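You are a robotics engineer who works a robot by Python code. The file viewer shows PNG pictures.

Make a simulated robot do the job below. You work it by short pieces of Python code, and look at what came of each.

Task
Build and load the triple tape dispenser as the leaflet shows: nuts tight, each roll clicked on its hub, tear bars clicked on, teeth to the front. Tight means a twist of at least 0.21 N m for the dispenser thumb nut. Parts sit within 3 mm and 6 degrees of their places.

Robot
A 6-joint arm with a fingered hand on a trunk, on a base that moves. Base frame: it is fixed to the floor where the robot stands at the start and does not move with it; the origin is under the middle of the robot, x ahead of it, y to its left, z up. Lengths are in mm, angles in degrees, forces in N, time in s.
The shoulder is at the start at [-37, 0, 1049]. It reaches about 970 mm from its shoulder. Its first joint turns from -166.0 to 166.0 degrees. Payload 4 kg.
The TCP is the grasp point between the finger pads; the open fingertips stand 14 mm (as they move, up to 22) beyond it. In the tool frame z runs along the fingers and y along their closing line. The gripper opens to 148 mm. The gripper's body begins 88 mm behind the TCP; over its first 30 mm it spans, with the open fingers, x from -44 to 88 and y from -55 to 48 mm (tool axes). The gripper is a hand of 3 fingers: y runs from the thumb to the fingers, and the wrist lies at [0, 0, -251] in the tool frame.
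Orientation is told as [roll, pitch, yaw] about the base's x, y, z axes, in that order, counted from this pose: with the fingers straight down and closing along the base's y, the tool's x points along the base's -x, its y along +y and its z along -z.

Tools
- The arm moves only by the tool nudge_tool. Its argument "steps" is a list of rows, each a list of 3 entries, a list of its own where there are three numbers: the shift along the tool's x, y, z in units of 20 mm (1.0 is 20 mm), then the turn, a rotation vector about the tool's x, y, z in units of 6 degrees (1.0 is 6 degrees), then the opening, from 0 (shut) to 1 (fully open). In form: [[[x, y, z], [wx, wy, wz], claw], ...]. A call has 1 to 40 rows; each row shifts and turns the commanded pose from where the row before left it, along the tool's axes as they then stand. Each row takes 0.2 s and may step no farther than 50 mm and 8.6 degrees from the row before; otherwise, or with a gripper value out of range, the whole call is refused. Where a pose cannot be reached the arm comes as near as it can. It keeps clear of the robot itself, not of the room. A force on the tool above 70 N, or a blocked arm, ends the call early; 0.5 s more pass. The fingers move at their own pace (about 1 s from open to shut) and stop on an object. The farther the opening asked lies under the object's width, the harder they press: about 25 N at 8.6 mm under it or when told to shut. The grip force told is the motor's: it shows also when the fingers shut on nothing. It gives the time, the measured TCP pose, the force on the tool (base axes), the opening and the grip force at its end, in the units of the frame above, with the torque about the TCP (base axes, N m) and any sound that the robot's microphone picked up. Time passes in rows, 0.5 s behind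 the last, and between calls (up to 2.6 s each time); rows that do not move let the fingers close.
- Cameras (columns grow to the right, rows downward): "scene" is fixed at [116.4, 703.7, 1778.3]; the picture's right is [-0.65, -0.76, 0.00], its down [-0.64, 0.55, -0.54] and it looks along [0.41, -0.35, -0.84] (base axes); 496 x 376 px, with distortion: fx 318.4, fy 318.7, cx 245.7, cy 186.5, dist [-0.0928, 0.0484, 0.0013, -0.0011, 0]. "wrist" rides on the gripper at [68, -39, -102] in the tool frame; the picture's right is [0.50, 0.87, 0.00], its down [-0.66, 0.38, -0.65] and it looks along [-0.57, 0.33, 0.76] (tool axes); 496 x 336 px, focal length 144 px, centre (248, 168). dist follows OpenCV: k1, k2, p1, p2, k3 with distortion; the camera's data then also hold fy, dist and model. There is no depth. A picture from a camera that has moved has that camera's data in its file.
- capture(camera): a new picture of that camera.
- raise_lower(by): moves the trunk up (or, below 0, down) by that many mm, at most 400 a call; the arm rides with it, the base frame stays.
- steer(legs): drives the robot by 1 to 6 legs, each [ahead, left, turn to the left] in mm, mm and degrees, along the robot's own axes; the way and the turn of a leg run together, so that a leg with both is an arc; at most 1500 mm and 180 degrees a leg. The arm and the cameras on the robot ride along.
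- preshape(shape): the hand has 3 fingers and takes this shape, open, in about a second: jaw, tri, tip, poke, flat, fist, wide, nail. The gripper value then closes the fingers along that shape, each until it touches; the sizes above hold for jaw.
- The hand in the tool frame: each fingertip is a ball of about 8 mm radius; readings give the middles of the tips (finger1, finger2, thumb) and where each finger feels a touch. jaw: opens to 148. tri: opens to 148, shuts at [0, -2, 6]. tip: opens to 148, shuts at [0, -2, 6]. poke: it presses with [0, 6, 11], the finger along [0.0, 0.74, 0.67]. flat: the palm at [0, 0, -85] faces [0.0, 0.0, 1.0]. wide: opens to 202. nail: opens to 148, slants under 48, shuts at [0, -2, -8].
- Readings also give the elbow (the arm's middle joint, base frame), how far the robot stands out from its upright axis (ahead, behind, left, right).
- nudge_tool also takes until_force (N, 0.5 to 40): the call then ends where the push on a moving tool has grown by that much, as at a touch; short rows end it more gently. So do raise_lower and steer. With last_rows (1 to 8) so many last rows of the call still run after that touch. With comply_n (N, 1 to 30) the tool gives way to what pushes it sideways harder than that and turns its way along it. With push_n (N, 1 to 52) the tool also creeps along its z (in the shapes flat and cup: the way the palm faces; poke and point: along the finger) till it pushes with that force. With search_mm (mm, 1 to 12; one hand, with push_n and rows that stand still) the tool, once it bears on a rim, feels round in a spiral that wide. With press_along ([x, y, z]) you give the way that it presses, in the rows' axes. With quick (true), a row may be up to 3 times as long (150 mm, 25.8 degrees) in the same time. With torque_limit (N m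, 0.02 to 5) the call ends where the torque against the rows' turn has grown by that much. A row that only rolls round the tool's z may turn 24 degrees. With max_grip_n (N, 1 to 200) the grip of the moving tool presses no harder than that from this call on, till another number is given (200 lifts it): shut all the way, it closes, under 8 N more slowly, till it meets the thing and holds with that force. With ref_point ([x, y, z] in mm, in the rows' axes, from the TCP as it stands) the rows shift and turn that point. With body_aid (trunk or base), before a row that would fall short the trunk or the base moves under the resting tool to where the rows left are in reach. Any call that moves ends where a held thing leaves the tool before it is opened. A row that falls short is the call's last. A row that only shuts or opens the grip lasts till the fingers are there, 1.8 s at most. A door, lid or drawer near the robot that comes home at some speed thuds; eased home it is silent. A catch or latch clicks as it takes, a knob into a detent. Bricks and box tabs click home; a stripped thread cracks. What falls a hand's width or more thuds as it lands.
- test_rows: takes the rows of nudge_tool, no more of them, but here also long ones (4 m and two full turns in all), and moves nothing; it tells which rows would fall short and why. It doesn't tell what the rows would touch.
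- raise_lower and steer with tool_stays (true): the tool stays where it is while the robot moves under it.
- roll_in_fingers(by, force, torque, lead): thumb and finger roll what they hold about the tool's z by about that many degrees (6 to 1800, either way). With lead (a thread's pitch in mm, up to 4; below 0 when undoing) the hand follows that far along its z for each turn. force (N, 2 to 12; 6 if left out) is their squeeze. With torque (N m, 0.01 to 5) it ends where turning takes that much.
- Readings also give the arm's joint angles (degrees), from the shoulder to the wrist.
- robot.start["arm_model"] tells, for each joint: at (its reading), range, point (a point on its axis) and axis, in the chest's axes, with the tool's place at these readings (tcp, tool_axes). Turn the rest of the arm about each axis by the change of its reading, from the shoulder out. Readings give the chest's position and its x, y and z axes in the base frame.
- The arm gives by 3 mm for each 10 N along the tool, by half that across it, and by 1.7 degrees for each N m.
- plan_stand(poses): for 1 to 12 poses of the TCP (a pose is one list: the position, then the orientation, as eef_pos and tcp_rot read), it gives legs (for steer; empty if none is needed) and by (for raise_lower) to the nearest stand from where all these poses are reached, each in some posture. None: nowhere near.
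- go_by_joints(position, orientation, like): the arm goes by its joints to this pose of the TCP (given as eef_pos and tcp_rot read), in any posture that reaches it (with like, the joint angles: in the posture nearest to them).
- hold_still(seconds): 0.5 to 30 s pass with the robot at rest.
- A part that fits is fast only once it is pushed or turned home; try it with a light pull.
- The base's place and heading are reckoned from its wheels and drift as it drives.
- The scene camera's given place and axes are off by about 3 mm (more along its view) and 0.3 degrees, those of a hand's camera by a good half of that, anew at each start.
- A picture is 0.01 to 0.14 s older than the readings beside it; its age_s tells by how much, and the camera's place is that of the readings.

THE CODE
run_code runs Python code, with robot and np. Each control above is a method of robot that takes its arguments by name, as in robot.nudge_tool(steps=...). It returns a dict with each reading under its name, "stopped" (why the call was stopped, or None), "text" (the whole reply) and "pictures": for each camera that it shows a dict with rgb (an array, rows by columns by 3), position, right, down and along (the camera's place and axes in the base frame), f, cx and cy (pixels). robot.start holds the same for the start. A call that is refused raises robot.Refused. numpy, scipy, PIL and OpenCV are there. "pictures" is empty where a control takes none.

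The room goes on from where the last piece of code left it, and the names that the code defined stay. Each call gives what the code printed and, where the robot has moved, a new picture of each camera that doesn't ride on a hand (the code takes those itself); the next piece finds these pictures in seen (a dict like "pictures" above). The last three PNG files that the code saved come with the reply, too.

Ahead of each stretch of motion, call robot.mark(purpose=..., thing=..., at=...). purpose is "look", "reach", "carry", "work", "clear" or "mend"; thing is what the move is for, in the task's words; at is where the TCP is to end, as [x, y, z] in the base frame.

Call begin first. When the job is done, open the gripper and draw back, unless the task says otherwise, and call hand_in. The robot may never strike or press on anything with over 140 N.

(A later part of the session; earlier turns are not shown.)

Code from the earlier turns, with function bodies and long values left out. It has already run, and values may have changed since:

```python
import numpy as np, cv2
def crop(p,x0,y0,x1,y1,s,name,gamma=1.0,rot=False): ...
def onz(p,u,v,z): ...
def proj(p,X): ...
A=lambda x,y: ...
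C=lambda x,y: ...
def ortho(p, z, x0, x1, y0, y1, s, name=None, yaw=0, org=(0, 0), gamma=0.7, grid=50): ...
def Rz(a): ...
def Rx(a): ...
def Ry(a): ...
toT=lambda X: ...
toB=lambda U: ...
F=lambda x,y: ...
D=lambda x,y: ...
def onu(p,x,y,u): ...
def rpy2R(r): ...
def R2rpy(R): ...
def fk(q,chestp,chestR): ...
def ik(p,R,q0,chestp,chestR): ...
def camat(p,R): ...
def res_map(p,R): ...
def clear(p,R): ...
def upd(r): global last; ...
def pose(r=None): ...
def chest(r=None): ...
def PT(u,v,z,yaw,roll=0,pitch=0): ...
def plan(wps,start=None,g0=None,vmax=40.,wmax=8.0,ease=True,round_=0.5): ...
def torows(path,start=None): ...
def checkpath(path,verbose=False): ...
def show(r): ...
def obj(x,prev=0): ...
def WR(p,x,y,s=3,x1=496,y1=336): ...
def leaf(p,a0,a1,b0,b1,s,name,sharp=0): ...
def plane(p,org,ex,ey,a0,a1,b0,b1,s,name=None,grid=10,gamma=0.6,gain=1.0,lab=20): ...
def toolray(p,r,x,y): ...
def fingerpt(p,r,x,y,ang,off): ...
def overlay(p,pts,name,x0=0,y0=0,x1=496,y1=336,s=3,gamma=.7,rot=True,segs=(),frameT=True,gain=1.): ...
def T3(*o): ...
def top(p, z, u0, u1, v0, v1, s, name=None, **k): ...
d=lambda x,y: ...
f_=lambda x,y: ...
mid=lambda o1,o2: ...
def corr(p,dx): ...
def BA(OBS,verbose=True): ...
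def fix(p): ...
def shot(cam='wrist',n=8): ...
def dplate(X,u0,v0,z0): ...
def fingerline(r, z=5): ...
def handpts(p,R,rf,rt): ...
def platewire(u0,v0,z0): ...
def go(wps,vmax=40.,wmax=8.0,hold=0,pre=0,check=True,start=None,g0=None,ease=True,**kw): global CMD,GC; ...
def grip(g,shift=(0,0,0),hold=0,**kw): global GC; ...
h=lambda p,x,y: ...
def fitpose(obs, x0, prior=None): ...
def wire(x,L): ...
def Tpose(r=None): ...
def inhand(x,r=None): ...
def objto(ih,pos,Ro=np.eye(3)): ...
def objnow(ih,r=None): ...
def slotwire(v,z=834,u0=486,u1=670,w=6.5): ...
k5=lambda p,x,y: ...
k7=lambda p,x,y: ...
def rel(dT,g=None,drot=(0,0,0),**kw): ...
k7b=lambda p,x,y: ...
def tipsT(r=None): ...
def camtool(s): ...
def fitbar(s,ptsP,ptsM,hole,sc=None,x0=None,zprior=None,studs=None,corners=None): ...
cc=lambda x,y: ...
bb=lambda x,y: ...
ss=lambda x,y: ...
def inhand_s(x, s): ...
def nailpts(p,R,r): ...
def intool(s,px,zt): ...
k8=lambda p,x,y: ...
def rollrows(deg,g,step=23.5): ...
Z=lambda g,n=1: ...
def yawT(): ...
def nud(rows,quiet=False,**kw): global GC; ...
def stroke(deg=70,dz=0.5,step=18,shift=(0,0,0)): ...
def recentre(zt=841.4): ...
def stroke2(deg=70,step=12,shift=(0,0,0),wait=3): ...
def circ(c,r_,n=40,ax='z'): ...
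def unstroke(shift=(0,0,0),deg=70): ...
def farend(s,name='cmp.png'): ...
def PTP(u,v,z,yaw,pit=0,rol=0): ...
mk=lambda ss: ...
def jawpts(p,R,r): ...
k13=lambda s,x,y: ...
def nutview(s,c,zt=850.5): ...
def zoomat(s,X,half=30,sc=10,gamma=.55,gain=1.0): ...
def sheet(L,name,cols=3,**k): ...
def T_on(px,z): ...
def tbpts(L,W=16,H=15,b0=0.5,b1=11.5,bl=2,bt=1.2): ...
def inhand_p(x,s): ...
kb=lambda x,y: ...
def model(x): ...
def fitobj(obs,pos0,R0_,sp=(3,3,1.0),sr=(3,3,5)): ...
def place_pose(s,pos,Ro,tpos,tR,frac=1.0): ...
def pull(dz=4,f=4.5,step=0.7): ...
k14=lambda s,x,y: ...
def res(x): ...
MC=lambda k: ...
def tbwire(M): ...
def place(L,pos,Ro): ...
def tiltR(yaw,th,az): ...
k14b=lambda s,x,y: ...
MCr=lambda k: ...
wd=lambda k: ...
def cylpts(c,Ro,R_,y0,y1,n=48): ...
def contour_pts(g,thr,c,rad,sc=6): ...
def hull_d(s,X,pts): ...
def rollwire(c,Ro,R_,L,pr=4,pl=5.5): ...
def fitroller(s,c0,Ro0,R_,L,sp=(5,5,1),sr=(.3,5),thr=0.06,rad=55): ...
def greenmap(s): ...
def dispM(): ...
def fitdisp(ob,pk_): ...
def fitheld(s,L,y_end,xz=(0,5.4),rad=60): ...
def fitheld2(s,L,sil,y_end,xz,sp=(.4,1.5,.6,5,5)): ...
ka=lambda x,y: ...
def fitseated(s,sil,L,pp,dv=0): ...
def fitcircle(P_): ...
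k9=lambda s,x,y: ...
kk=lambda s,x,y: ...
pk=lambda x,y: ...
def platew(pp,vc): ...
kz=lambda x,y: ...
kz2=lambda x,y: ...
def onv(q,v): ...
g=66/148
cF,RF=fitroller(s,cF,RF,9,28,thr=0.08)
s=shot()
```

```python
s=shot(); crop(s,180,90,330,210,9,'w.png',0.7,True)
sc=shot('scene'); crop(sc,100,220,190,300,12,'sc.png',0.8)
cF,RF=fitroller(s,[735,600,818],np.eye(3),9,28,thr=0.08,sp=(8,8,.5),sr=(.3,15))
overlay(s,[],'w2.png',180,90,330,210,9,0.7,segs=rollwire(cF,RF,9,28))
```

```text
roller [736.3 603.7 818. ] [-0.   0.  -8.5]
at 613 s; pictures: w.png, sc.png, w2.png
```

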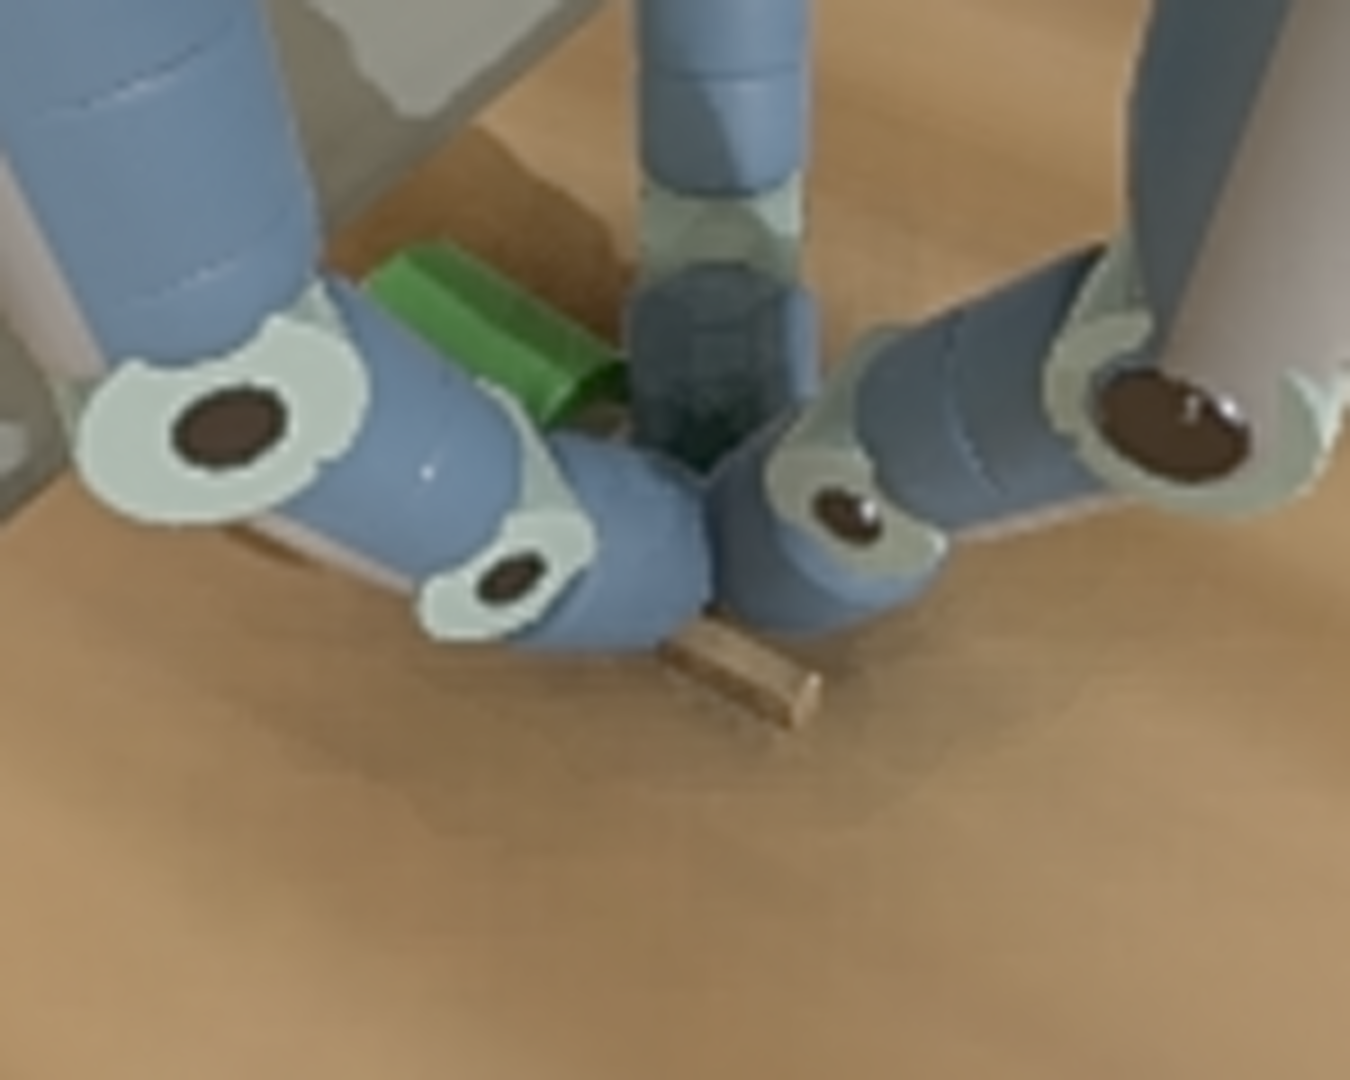

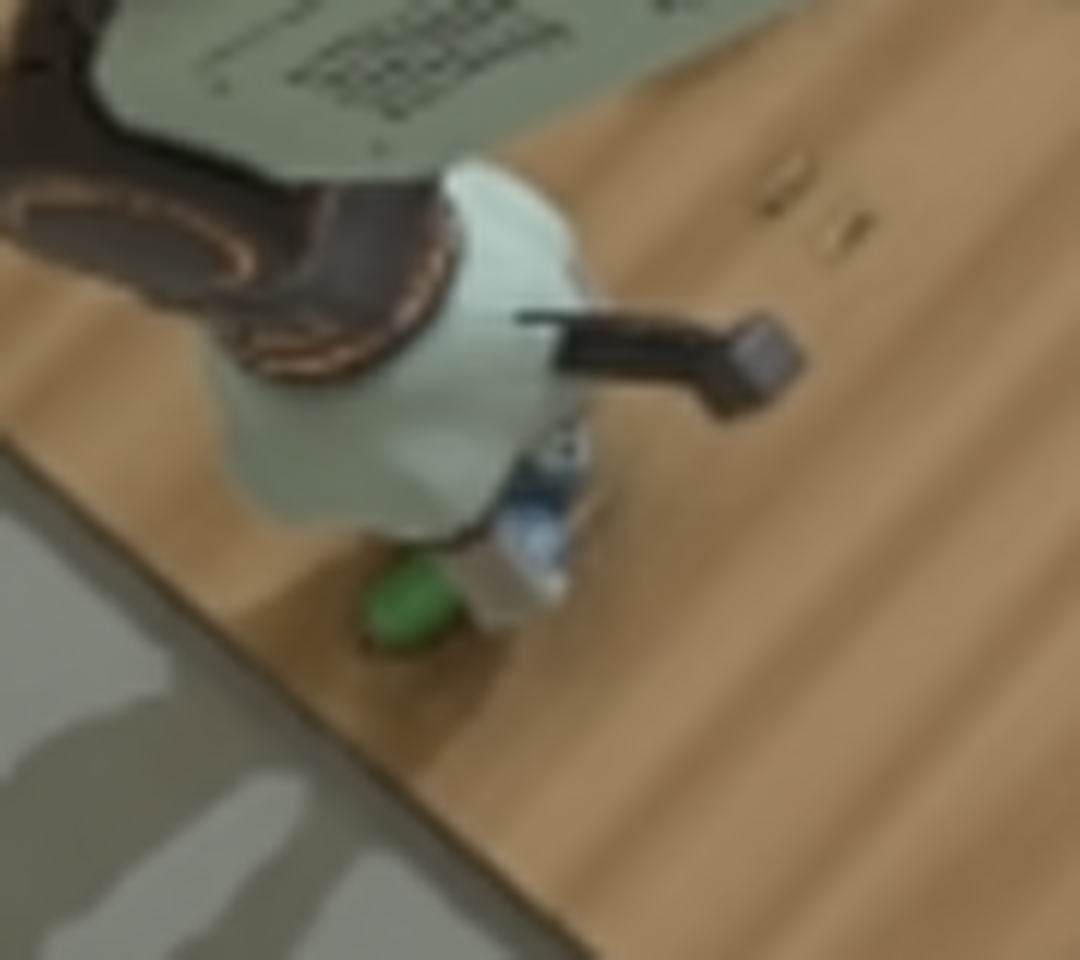

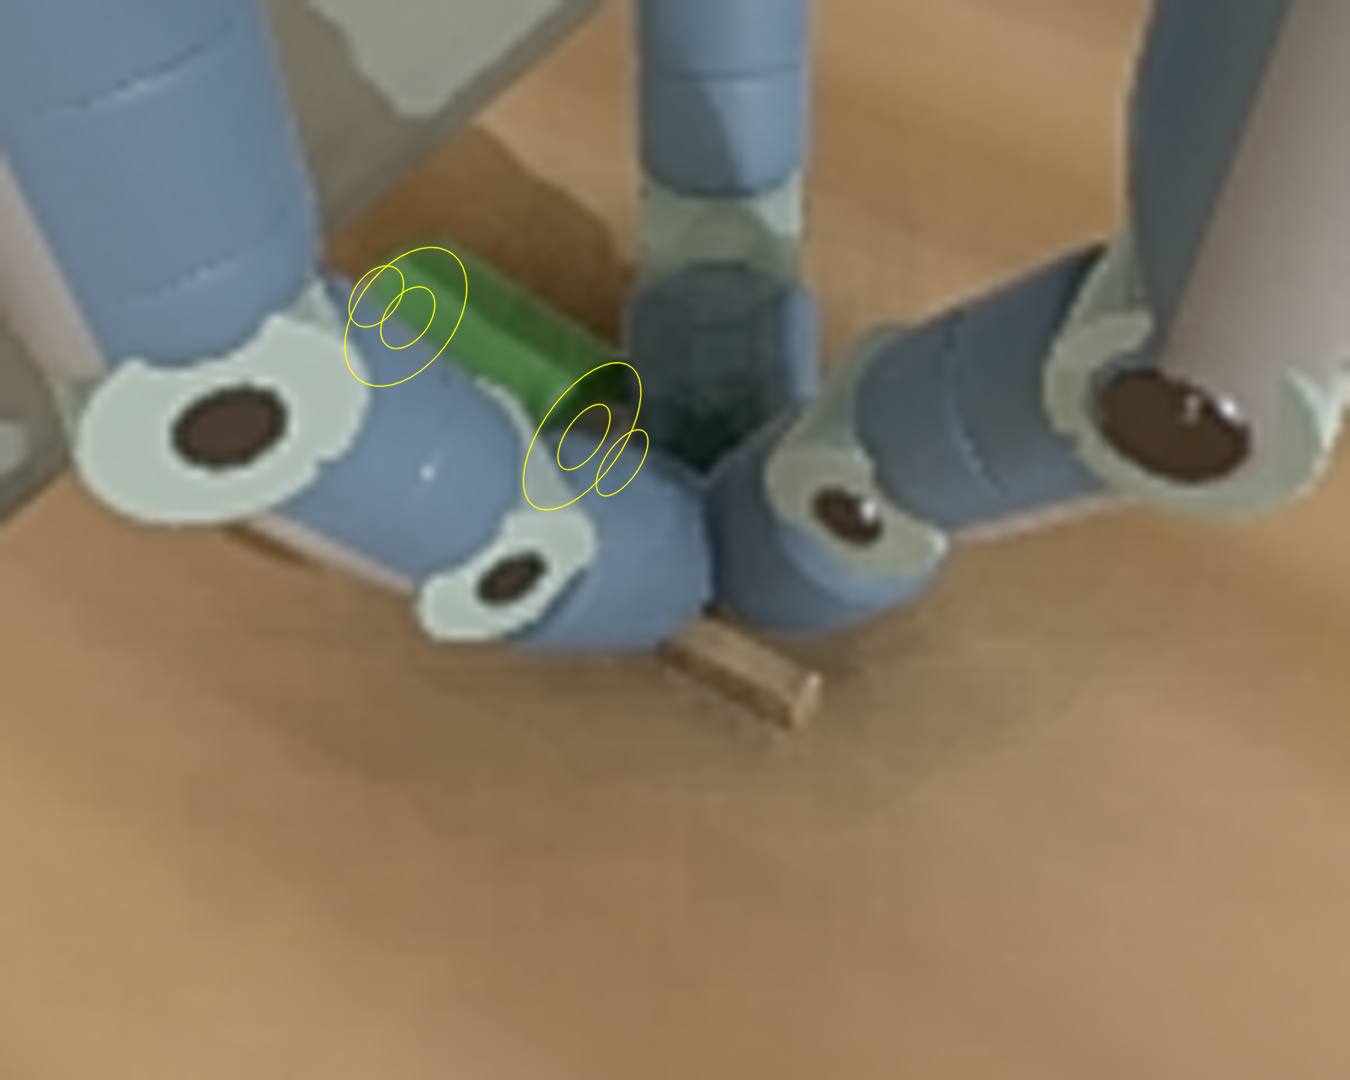

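```python
print(toT(onz(*k9(s,600,5),809)),toT(onz(*k9(s,330,235),809)))
robot.mark(purpose="mend",thing="narrow roller",at=toB([735.5,598,824.5]).tolist())
g=32/148
r=go([rel([0,-1,10],0),PT(734.6,576,844,-2)+(10/148,),PT(735.2,592,847,-8)+(g,),PT(735.3,596.5,844,-8.5)+(g,)],vmax=12,hold=1,max_grip_n=14)
s=shot(); cF,RF=fitroller(s,cF,RF,9,28,thr=0.08,sp=(8,8,.5),sr=(.3,15)); print(cF-camtool(s)[0])
overlay(s,[],'w2.png',180,90,330,210,9,0.7,segs=rollwire(cF,RF,9,28))
```

```text
[813.8 643.2 809. ] [750.8 643.5 809. ]
rows 5 ik err 0.0 qmin [-32.7  56.6  69.7  -3.7  44.4 -59.6] qmax [-30.7  58.1  73.5  -3.7  47.9 -49. ]
t 614.4 T: [735.3 597.5 844.4] rpyT [ 0.   0.  -8.4] F [-0.6  0.2 -0.7] M [0.01, -0.02, -0.01] w 31.9 ff 0.1 q [-32.7, 58.3, 0.0, 69.2, -3.8, 48.1, -49.0]
    fingertips: [[21.2, 11.2, 6.3], [-21.3, 11.8, 6.5], [-0.1, -24.1, 6.4]]
    joints allow a turn about the tool's z of: [220.0, -120.0]
    stops so far: 1
roller [734.7 605.4 817.9] [ 0.   0.  -8.4]
[ -0.2   8.6 -26.3]
at 615 s; pictures: scene, w2.png
```

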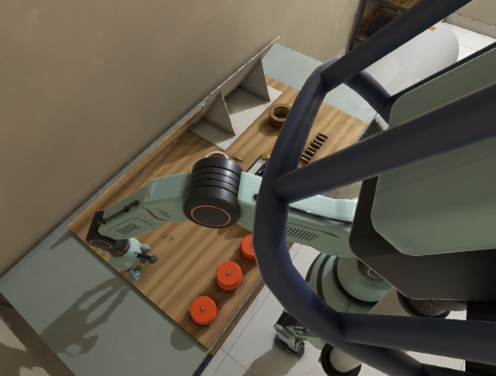

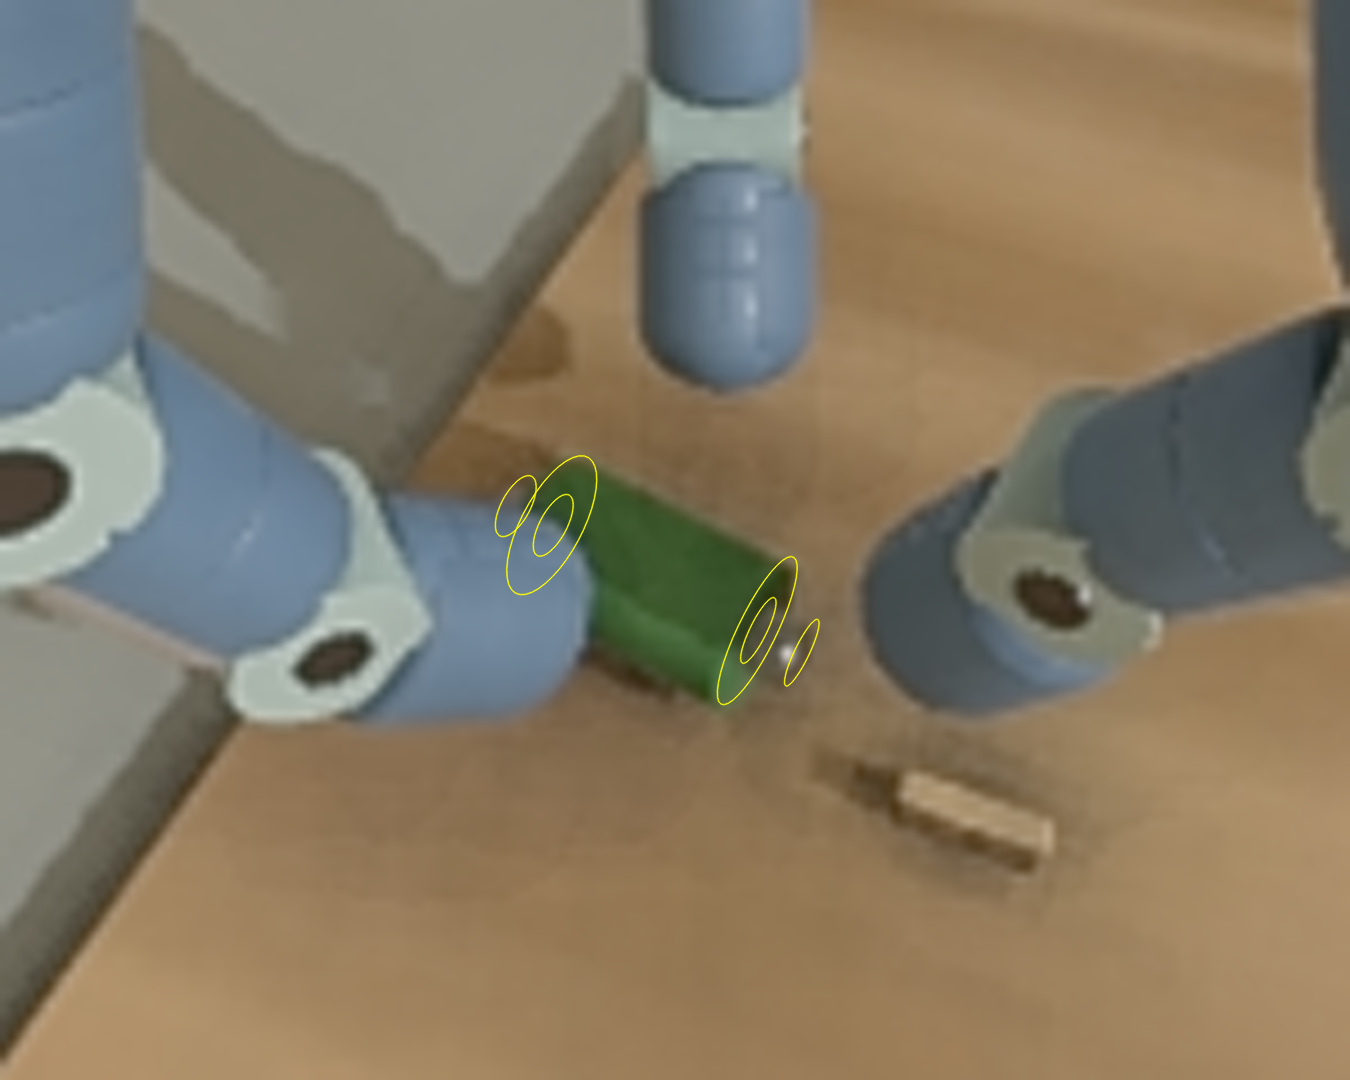

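```python
print(toT(onz(*k9(s,907,770),814)),toT(onz(*k9(s,1052,825),814)))
ax=np.array([0.146,0.989,0])
d0=np.array([-1.3,1.8,0])
r=go([rel(d0+[0,0,-7],g),rel(d0+[0,0,-16.5],g),rel(d0+3*ax+[0,0,-18.5],g),rel(d0+4*ax+[0,0,-24],g)],vmax=5,until_force=2.2)
s=shot(); cF,RF=fitroller(s,cF,RF,9,28,thr=0.08,sp=(8,8,.5),sr=(.3,15)); Pc,Rc=camtool(s); print(Rc.T@(cF-Pc))
overlay(s,[],'w2.png',180,90,330,210,9,0.7,segs=rollwire(cF,RF,9,28))
```

```text
[725.  571.5 814. ] [724.8 555.8 814. ]
rows 7 ik err 0.0 qmin [-33.1  58.3  67.9  -3.8  46.8 -48.9] qmax [-32.8  61.1  69.6  -3.8  47.8 -48.5]
t 616.5 T: [734.3 602.2 823.8] rpyT [ 0.1  0.  -8.4] F [ 0.5 -0.4  1. ] M [-0.02, 0.0, -0.01] w 32.7 ff 0.0 q [-33.0, 60.7, 0.0, 68.0, -3.8, 47.0, -48.7]
    fingertips: [[21.2, 11.2, 6.3], [-19.5, 10.5, 6.0], [-0.1, -24.1, 6.4]]
    touch: [-, [-18.1, 11.7, 15.3], -]
    joints allow a turn about the tool's z of: [220.0, -120.0]
    stops so far: 1
    stopped in row 7: the force on the tool changed by as much as was asked; the commanded pose now lies on the row's line, as far along as the tool got
roller [734.6 605.1 817.9] [  0.    0.  -10.2]
[0.1 3.9 6.1]
at 616 s; pictures: scene, w2.png
```

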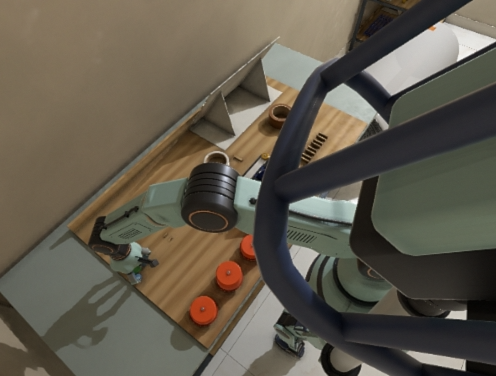

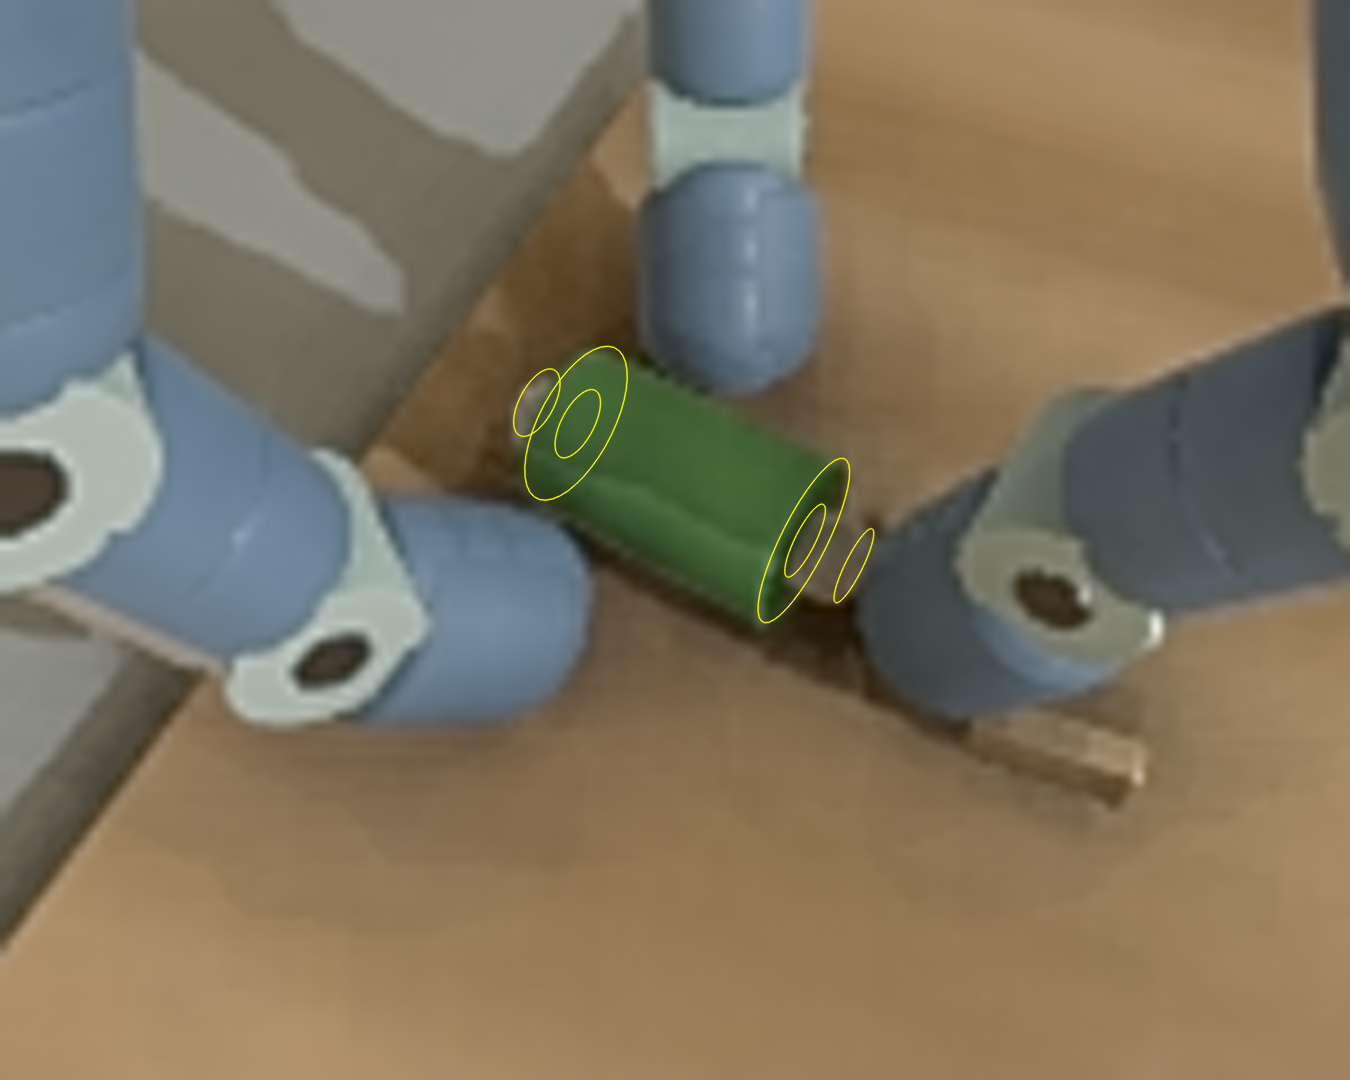

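```python
rows=[[[0,0,-0.02],[0,0,0],26/148]]+[[[0,0,0],[0,0,0],w/148] for w in (21,16,11,11,11)]
r=nud(rows,max_grip_n=14)
s=shot(); crop(s,180,90,330,210,9,'w.png',0.7,True)
```

```text
t 618.4 T: [734.7 602.7 824. ] rpyT [ 0.1  0.  -8.3] F [ 0.1 -0.1 -0.2] M [-0.0, -0.02, -0.05] w 27.3 ff 14.1 q [-33.1, 60.7, 0.0, 67.8, -3.8, 47.2, -48.7]
    mean force: [0.26, 0.14, 0.24]
    fingertips: [[14.9, 7.8, 3.3], [-14.5, 8.0, 2.6], [0.3, -17.2, 4.4]]
    touch: [[9.0, 8.4, 3.9], [-8.7, 8.0, 3.8], [-0.6, -12.0, 3.3]]
    joints allow a turn about the tool's z of: [220.0, -120.0]
    stops so far: 1
at 618 s; pictures: scene, w.png
```

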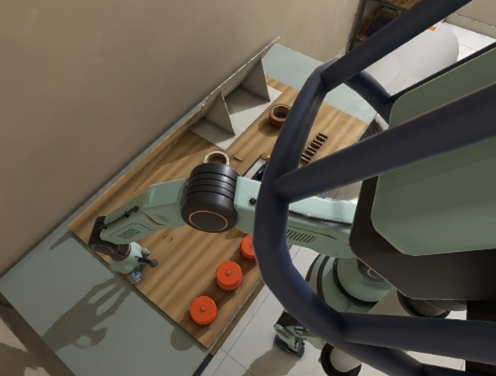

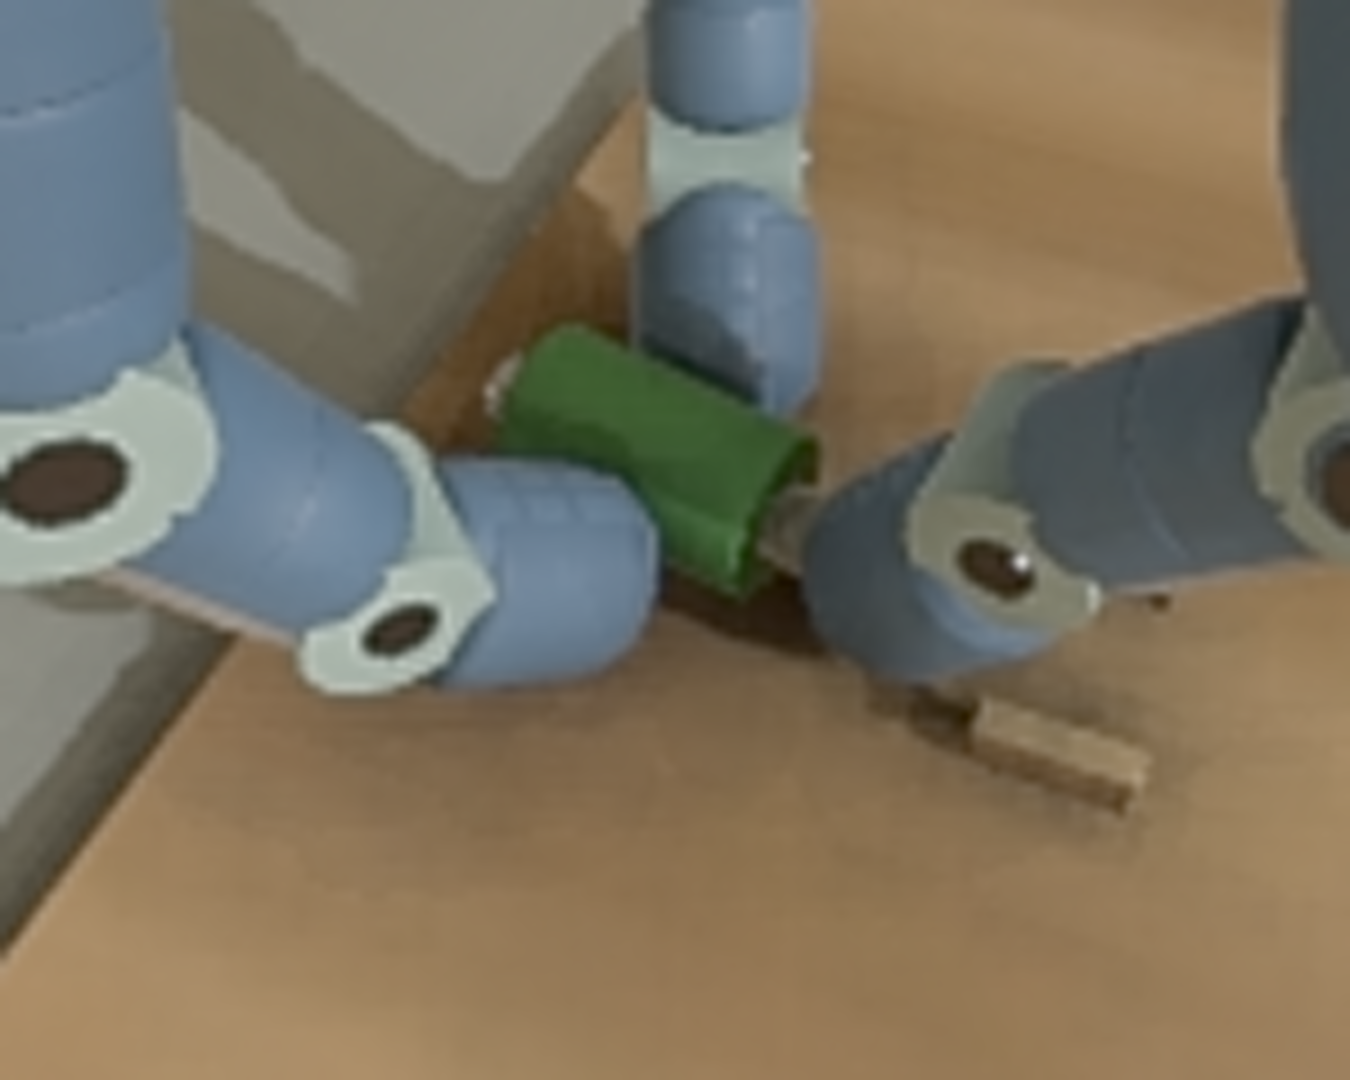

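```python
robot.mark(purpose="carry",thing="narrow roller",at=toB([501.8,180,889]).tolist())
g=11/148
r=go([rel([0,0,10],g),rel([-4,-8,38],g,(0,0,2))],vmax=12)
s=shot(); crop(s,200,110,300,190,13,'w.png',0.6,True)
```

```text
rows 5 ik err 0.0 qmin [-33.1  55.5  68.4  -3.7  47.3 -51.2] qmax [-32.8  60.   71.9  -3.6  48.3 -48.8]
t 619.8 T: [730.4 593.4 862.7] rpyT [-0.3  0.2 -6.3] F [-0.3  0.1 -0.6] M [0.0, 0.02, 0.01] w 27.3 ff 14.1 q [-32.7, 55.7, 0.0, 71.1, -3.7, 49.2, -51.2]
    fingertips: [[14.9, 7.8, 3.3], [-14.5, 8.0, 2.6], [0.3, -17.2, 4.4]]
    touch: [[8.8, 8.6, 4.2], [-9.0, 8.0, 4.0], [0.5, -11.4, 4.4]]
    joints allow a turn about the tool's z of: [220.0, -120.0]
    stops so far: 1
at 620 s; pictures: scene, w.png
```

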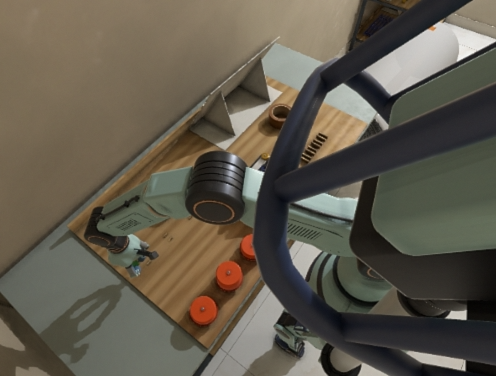

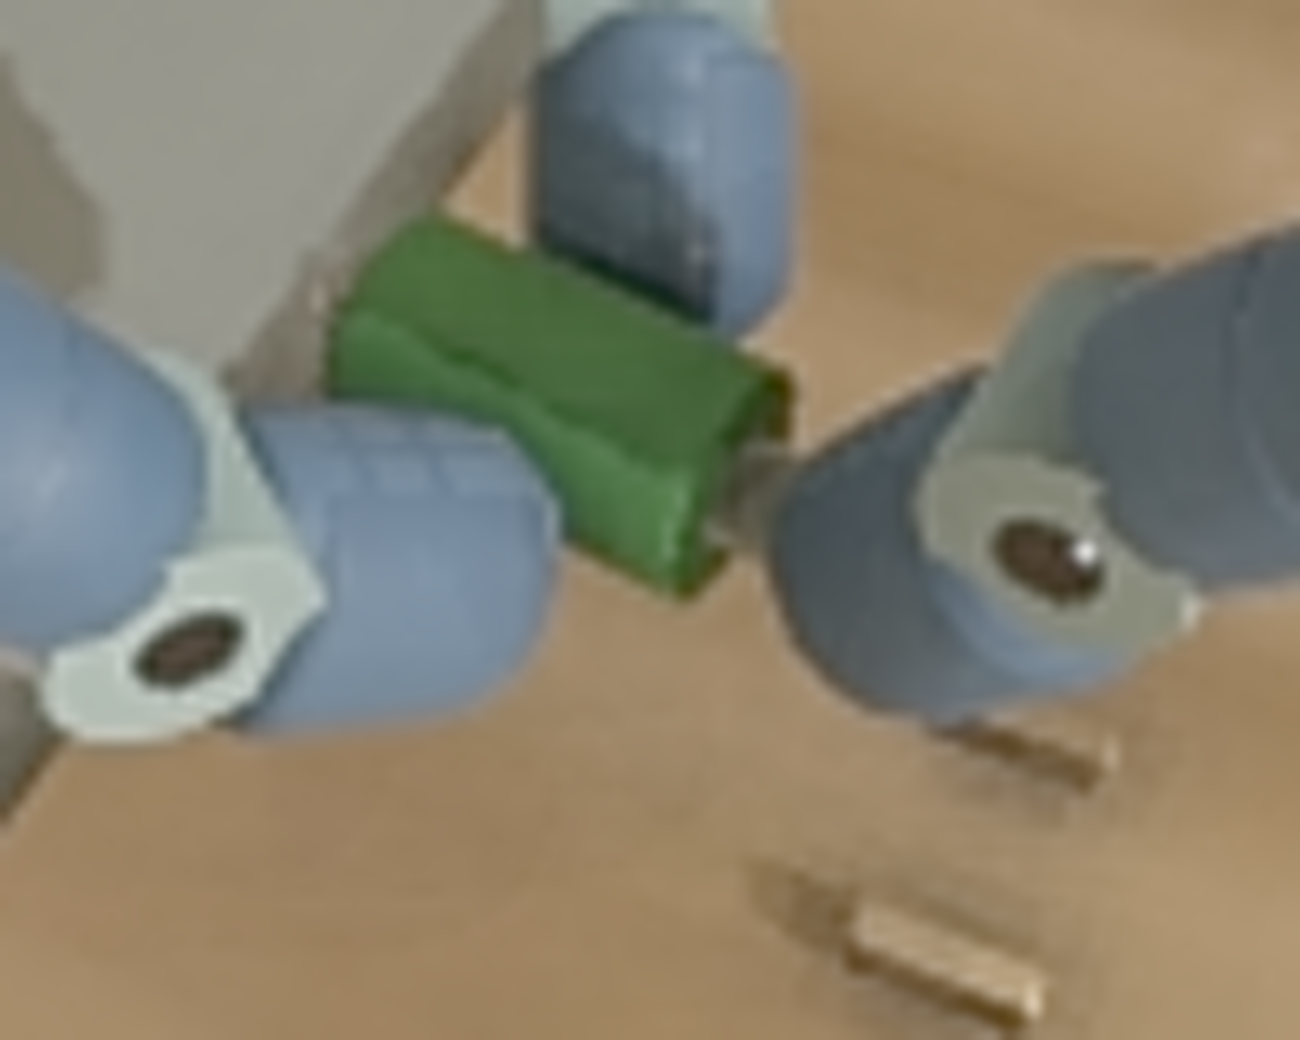

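```python
sil=[kk(s,*q) for q in [(445,220),(530,257),(620,298),(720,343),(785,372),(683,598),(620,567),(575,543),(330,370),(337,312),(372,255),(420,217)]]
c1,R1=fitheld2(s,28,sil,-6,(0,4.2),sp=(.4,1.5,.6,3,5)); Pc,Rc=camtool(s); off=Rc.T@(c1-Pc); print(off)
vt=187.65-off[1]
r=go([PT(700,530,915,-4)+(g,),PT(600,350,948,0)+(g,),PT(515,205,938,0)+(g,),PT(501.5,vt+1,918,0)+(g,),PT(501.3,vt,905,0)+(g,)],vmax=32,hold=1)
s=shot(); crop(s,180,90,330,210,9,'w2.png',0.55,True)
```

```text
in hand [-0.1 -5.9  4.9] [2.7 0.2] centre [732.  600.5 858.9] yaw -6.7 slope -3.0 res [ 0.1  0.2  0.4  0.6  0.1 -0.1  0.4  0.6  0.5 -0.2 -0.1 -0.2]
[-0.2  8.   5.5]
rows 17 ik err 0.0 qmin [ -32.1   15.8   75.4   -3.8   15.4 -112.4] qmax [ 15.1  52.6 138.7   5.   48.  -52.1]
t 623.6 T: [501.9 182.1 901. ] rpyT [ 0.5  0.2 -0.4] F [ 0.1 -0.2 -0.5] M [0.01, -0.01, 0.01] w 26.1 ff 14.4 q [14.9, 21.7, 0.0, 138.4, 6.4, 15.3, -113.3]
    fingertips: [[14.3, 9.5, 3.4], [-14.4, 9.1, 4.4], [-0.4, -15.8, 4.7]]
    touch: [[9.0, 8.9, 3.9], [-9.4, 9.2, 3.3], [0.1, -11.5, 3.8]]
    joints allow a turn about the tool's z of: [280.0, -60.0]
    stops so far: 1
at 624 s; pictures: scene, w2.png
```

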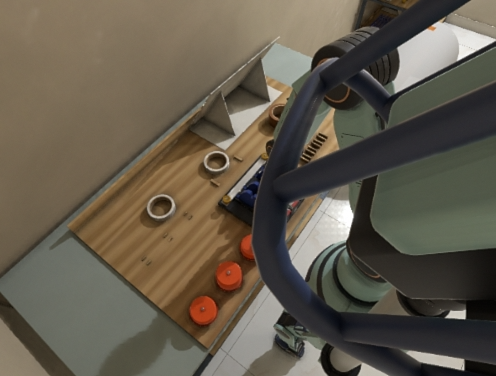

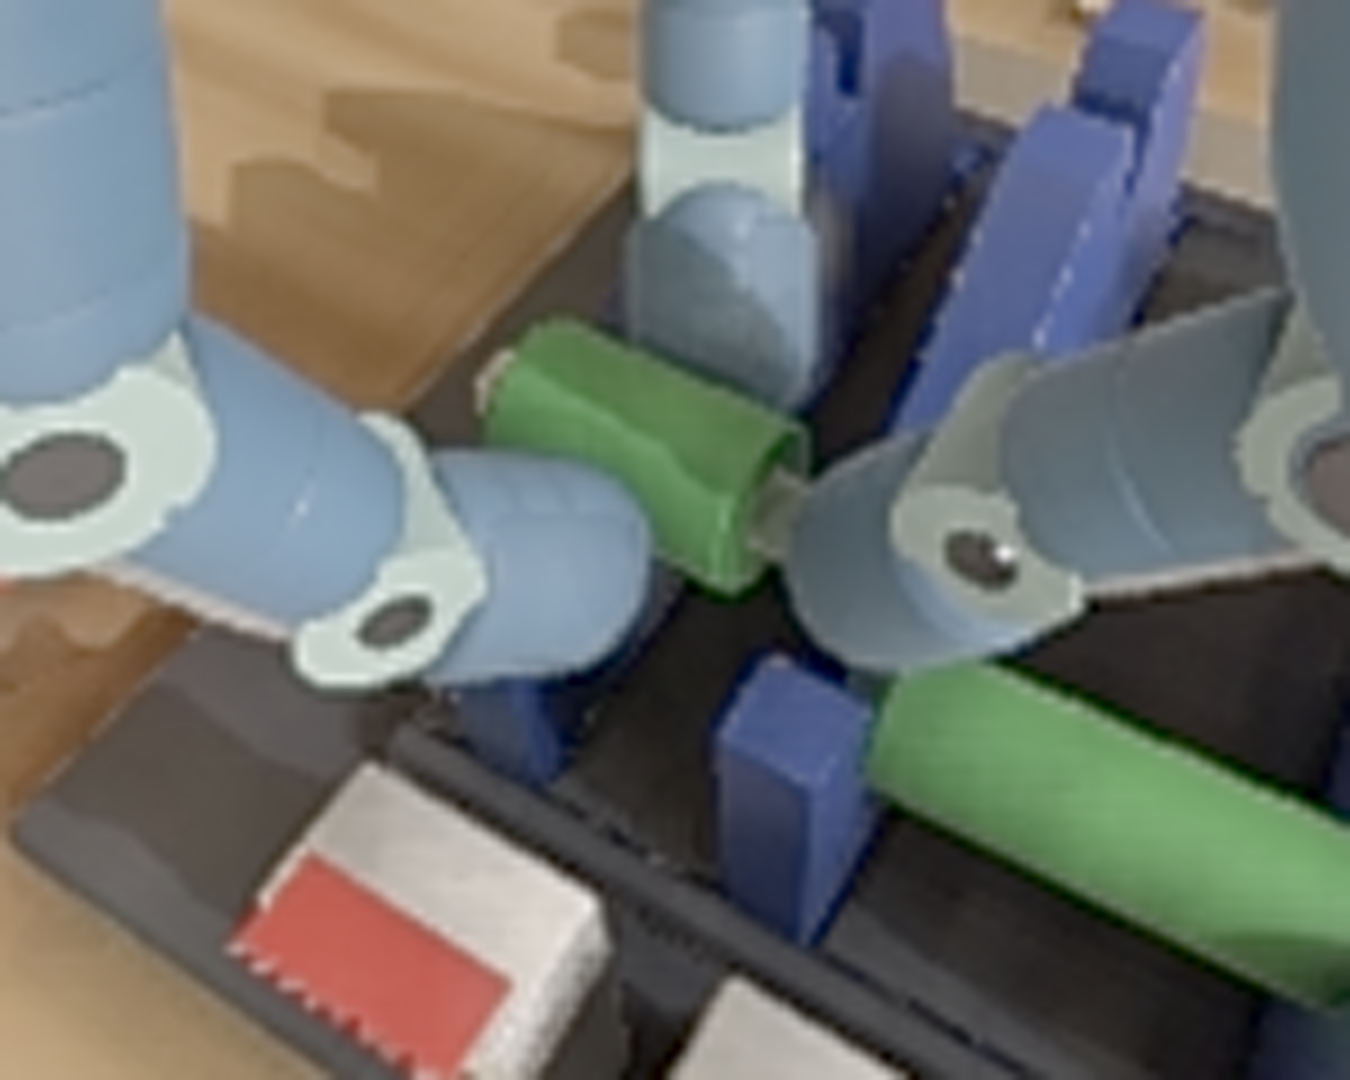

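```python
pp,Rd=fitdisp([('P3fl',(715,732)),('P3fr',(810,782)),('P3bl',(770,655)),('P3br',(868,703)),('LTb-',(368,762)),('LTb+',(594,893)),('WTb-',(728,978)),('LRb-',(312,851)),('LRb+',(513,980))],pk)
sil=[pk(*q) for q in [(575,321),(640,350),(720,386),(790,421),(806,450),(728,597),(680,572),(485,430),(495,390),(520,345),(550,321)]]
c1,R1=fitheld2(s,28,sil,-5,(0,4.2),sp=(.4,1.5,.6,2,5))
print('rel',c1-pp-[0,187.65-133.9,0],camtool(s)[0])
overlay(s,[],'w.png',180,90,330,210,9,0.55,segs=rollwire(c1,R1,9,28)+platew(pp,166.6)+platew(pp,208.7)+rollwire(pp+[0,0,-8.5],np.eye(3),9,52))
```

```text
pos [501.5 133.1 876.9] rpy [0.  0.1 0.1] sd [0.2 0.2 0.5 0.3 0.3 0.2] rms 0.35
in hand [ 0.5 -5.4  4.4] [-1.6  0.1] centre [500.4 188.2 897.5] yaw -0.5 slope 2.0 res [ 0.  -0.1 -0.3 -0.1  0.2 -0.5 -0.3  0.2 -0.  -0.2 -0.1]
rel [-1.   1.4 20.7] [500.9 179.6 901.5]
at 624 s; pictures: w.png
```

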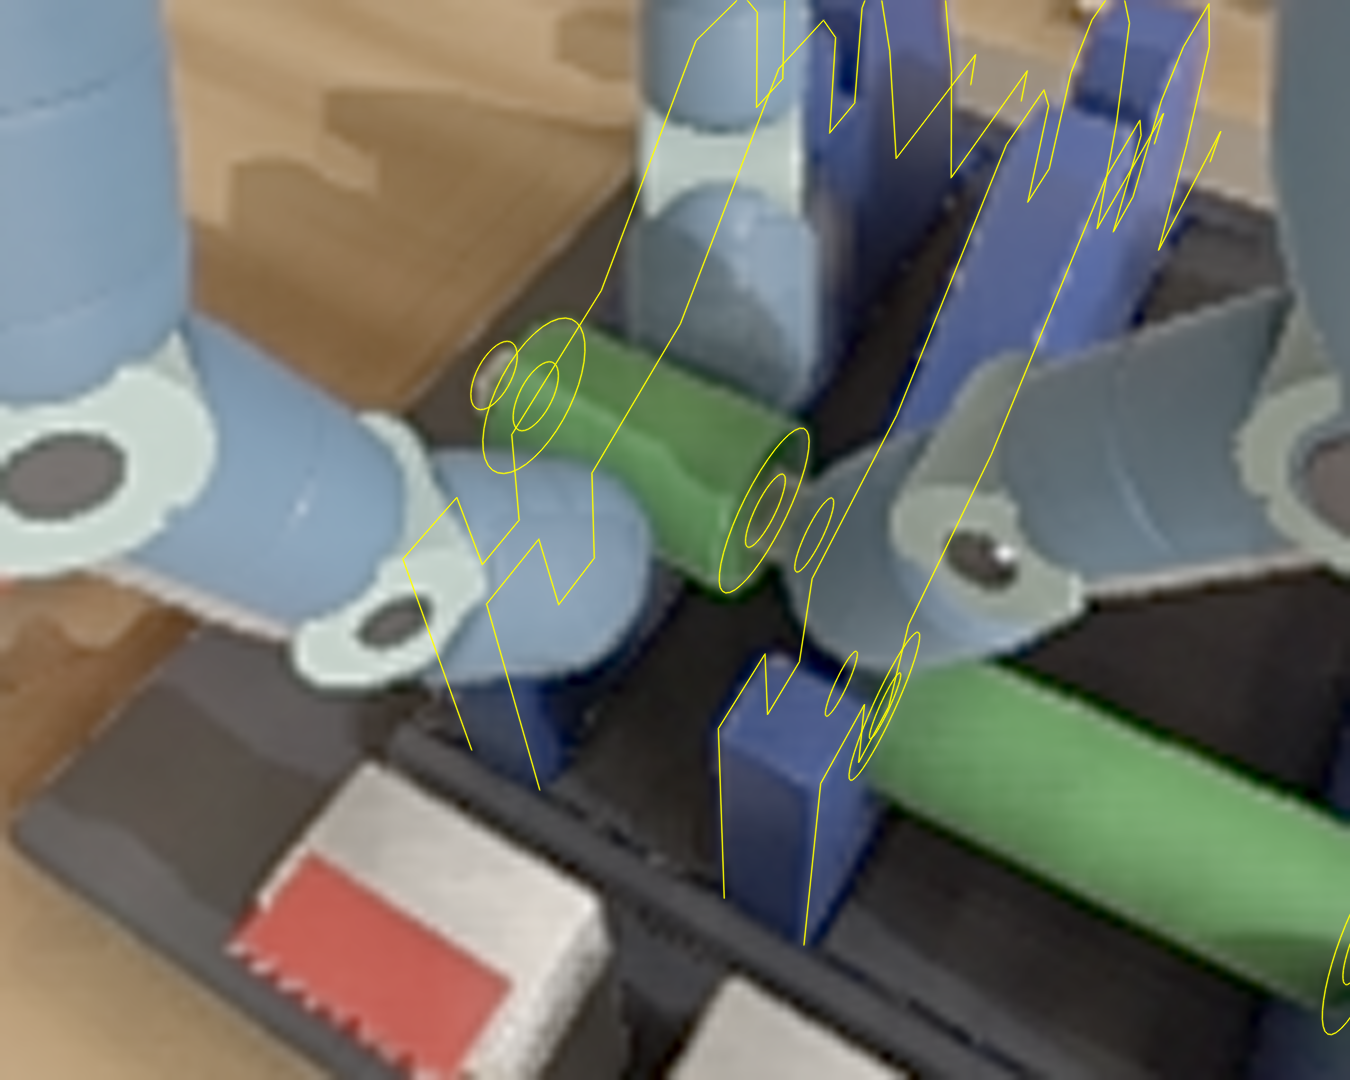

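```python
r=go([rel([1.1,-1.6,-4],g),rel([1.1,-1.6,-18],g)],vmax=4,until_force=2.5)
s=shot(); crop(s,180,90,330,210,9,'w2.png',0.55,True)
print(camtool(s)[0])
```

```text
rows 6 ik err 0.0 qmin [  15.1   22.1  138.     6.8   12.4 -115.3] qmax [  15.1   25.   138.3    8.2   15.1 -113.8]
t 625.5 T: [503.1 178.7 886. ] rpyT [ 0.3  0.2 -0.3] F [ 0.1 -0.2  1.5] M [-0.01, 0.0, 0.0] w 27.8 ff 14.1 q [15.1, 24.4, 0.0, 138.1, 7.2, 12.8, -114.4]
    fingertips: [[14.3, 9.5, 3.4], [-14.4, 9.1, 4.4], [0.2, -16.1, 3.2]]
    touch: [[9.3, 8.7, 4.2], [-8.4, 8.9, 4.0], [-0.1, -10.6, 2.9]]
    joints allow a turn about the tool's z of: [290.0, -60.0]
    stops so far: 1
    stopped in row 6: the force on the tool changed by as much as was asked; the commanded pose now lies on the row's line, as far along as the tool got
[501.5 176.7 886.9]
at 625 s; pictures: scene, w2.png
```

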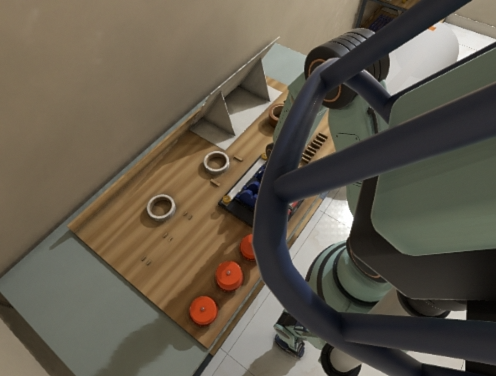

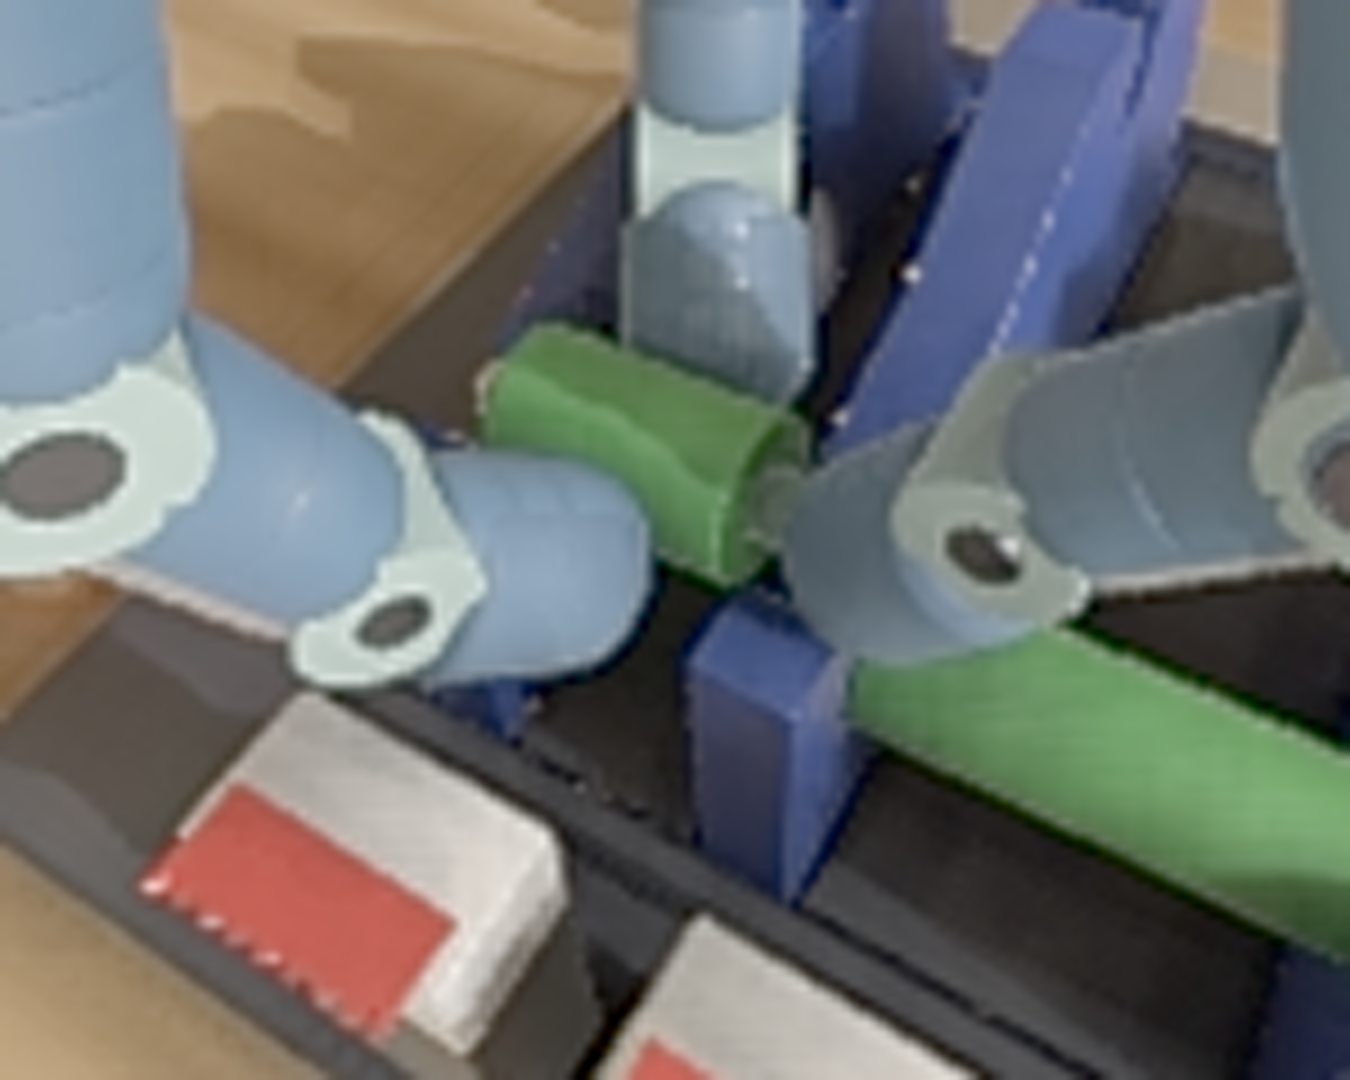

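```python
pp,Rd=fitdisp([('P3fl',(689,662)),('P3fr',(793,710)),('P3bl',(742,590)),('LTb-',(298,688)),('LTb+',(550,822)),('WTb-',(700,914)),('LRb-',(238,780)),('LRb+',(457,916)),('WRb-',(652,1036))],pk)
sil=[pk(*q) for q in [(572,327),(640,354),(720,386),(790,414),(808,445),(724,588),(680,567),(484,430),(494,385),(518,347),(548,327)]]
c1,R1=fitheld2(s,28,sil,-5,(0,3.8),sp=(.4,1.5,.6,3,5))
print('rel',c1-pp-[0,187.65-133.9,0],camtool(s)[0])
overlay(s,[],'w.png',180,90,330,210,9,0.55,segs=rollwire(c1,R1,9,28)+platew(pp,166.6)+platew(pp,208.7)+rollwire(pp+[0,0,-8.5],np.eye(3),9,52))
```

```text
pos [501.4 132.5 877.1] rpy [0.5 0.8 0.7] sd [0.2 0.2 0.5 0.3 0.3 0.2] rms 0.68
in hand [ 0.2 -5.3  3.7] [ 1.4 -1.1] centre [501.1 185.4 882.9] yaw 0.8 slope -1.0 res [ 0.  -0.  -0.1 -0.2 -0.1 -0.2 -0.2  0.2 -0.2 -0.2  0.2]
rel [-0.4 -0.9  5.8] [501.5 176.7 886.9]
at 625 s; pictures: w.png
```

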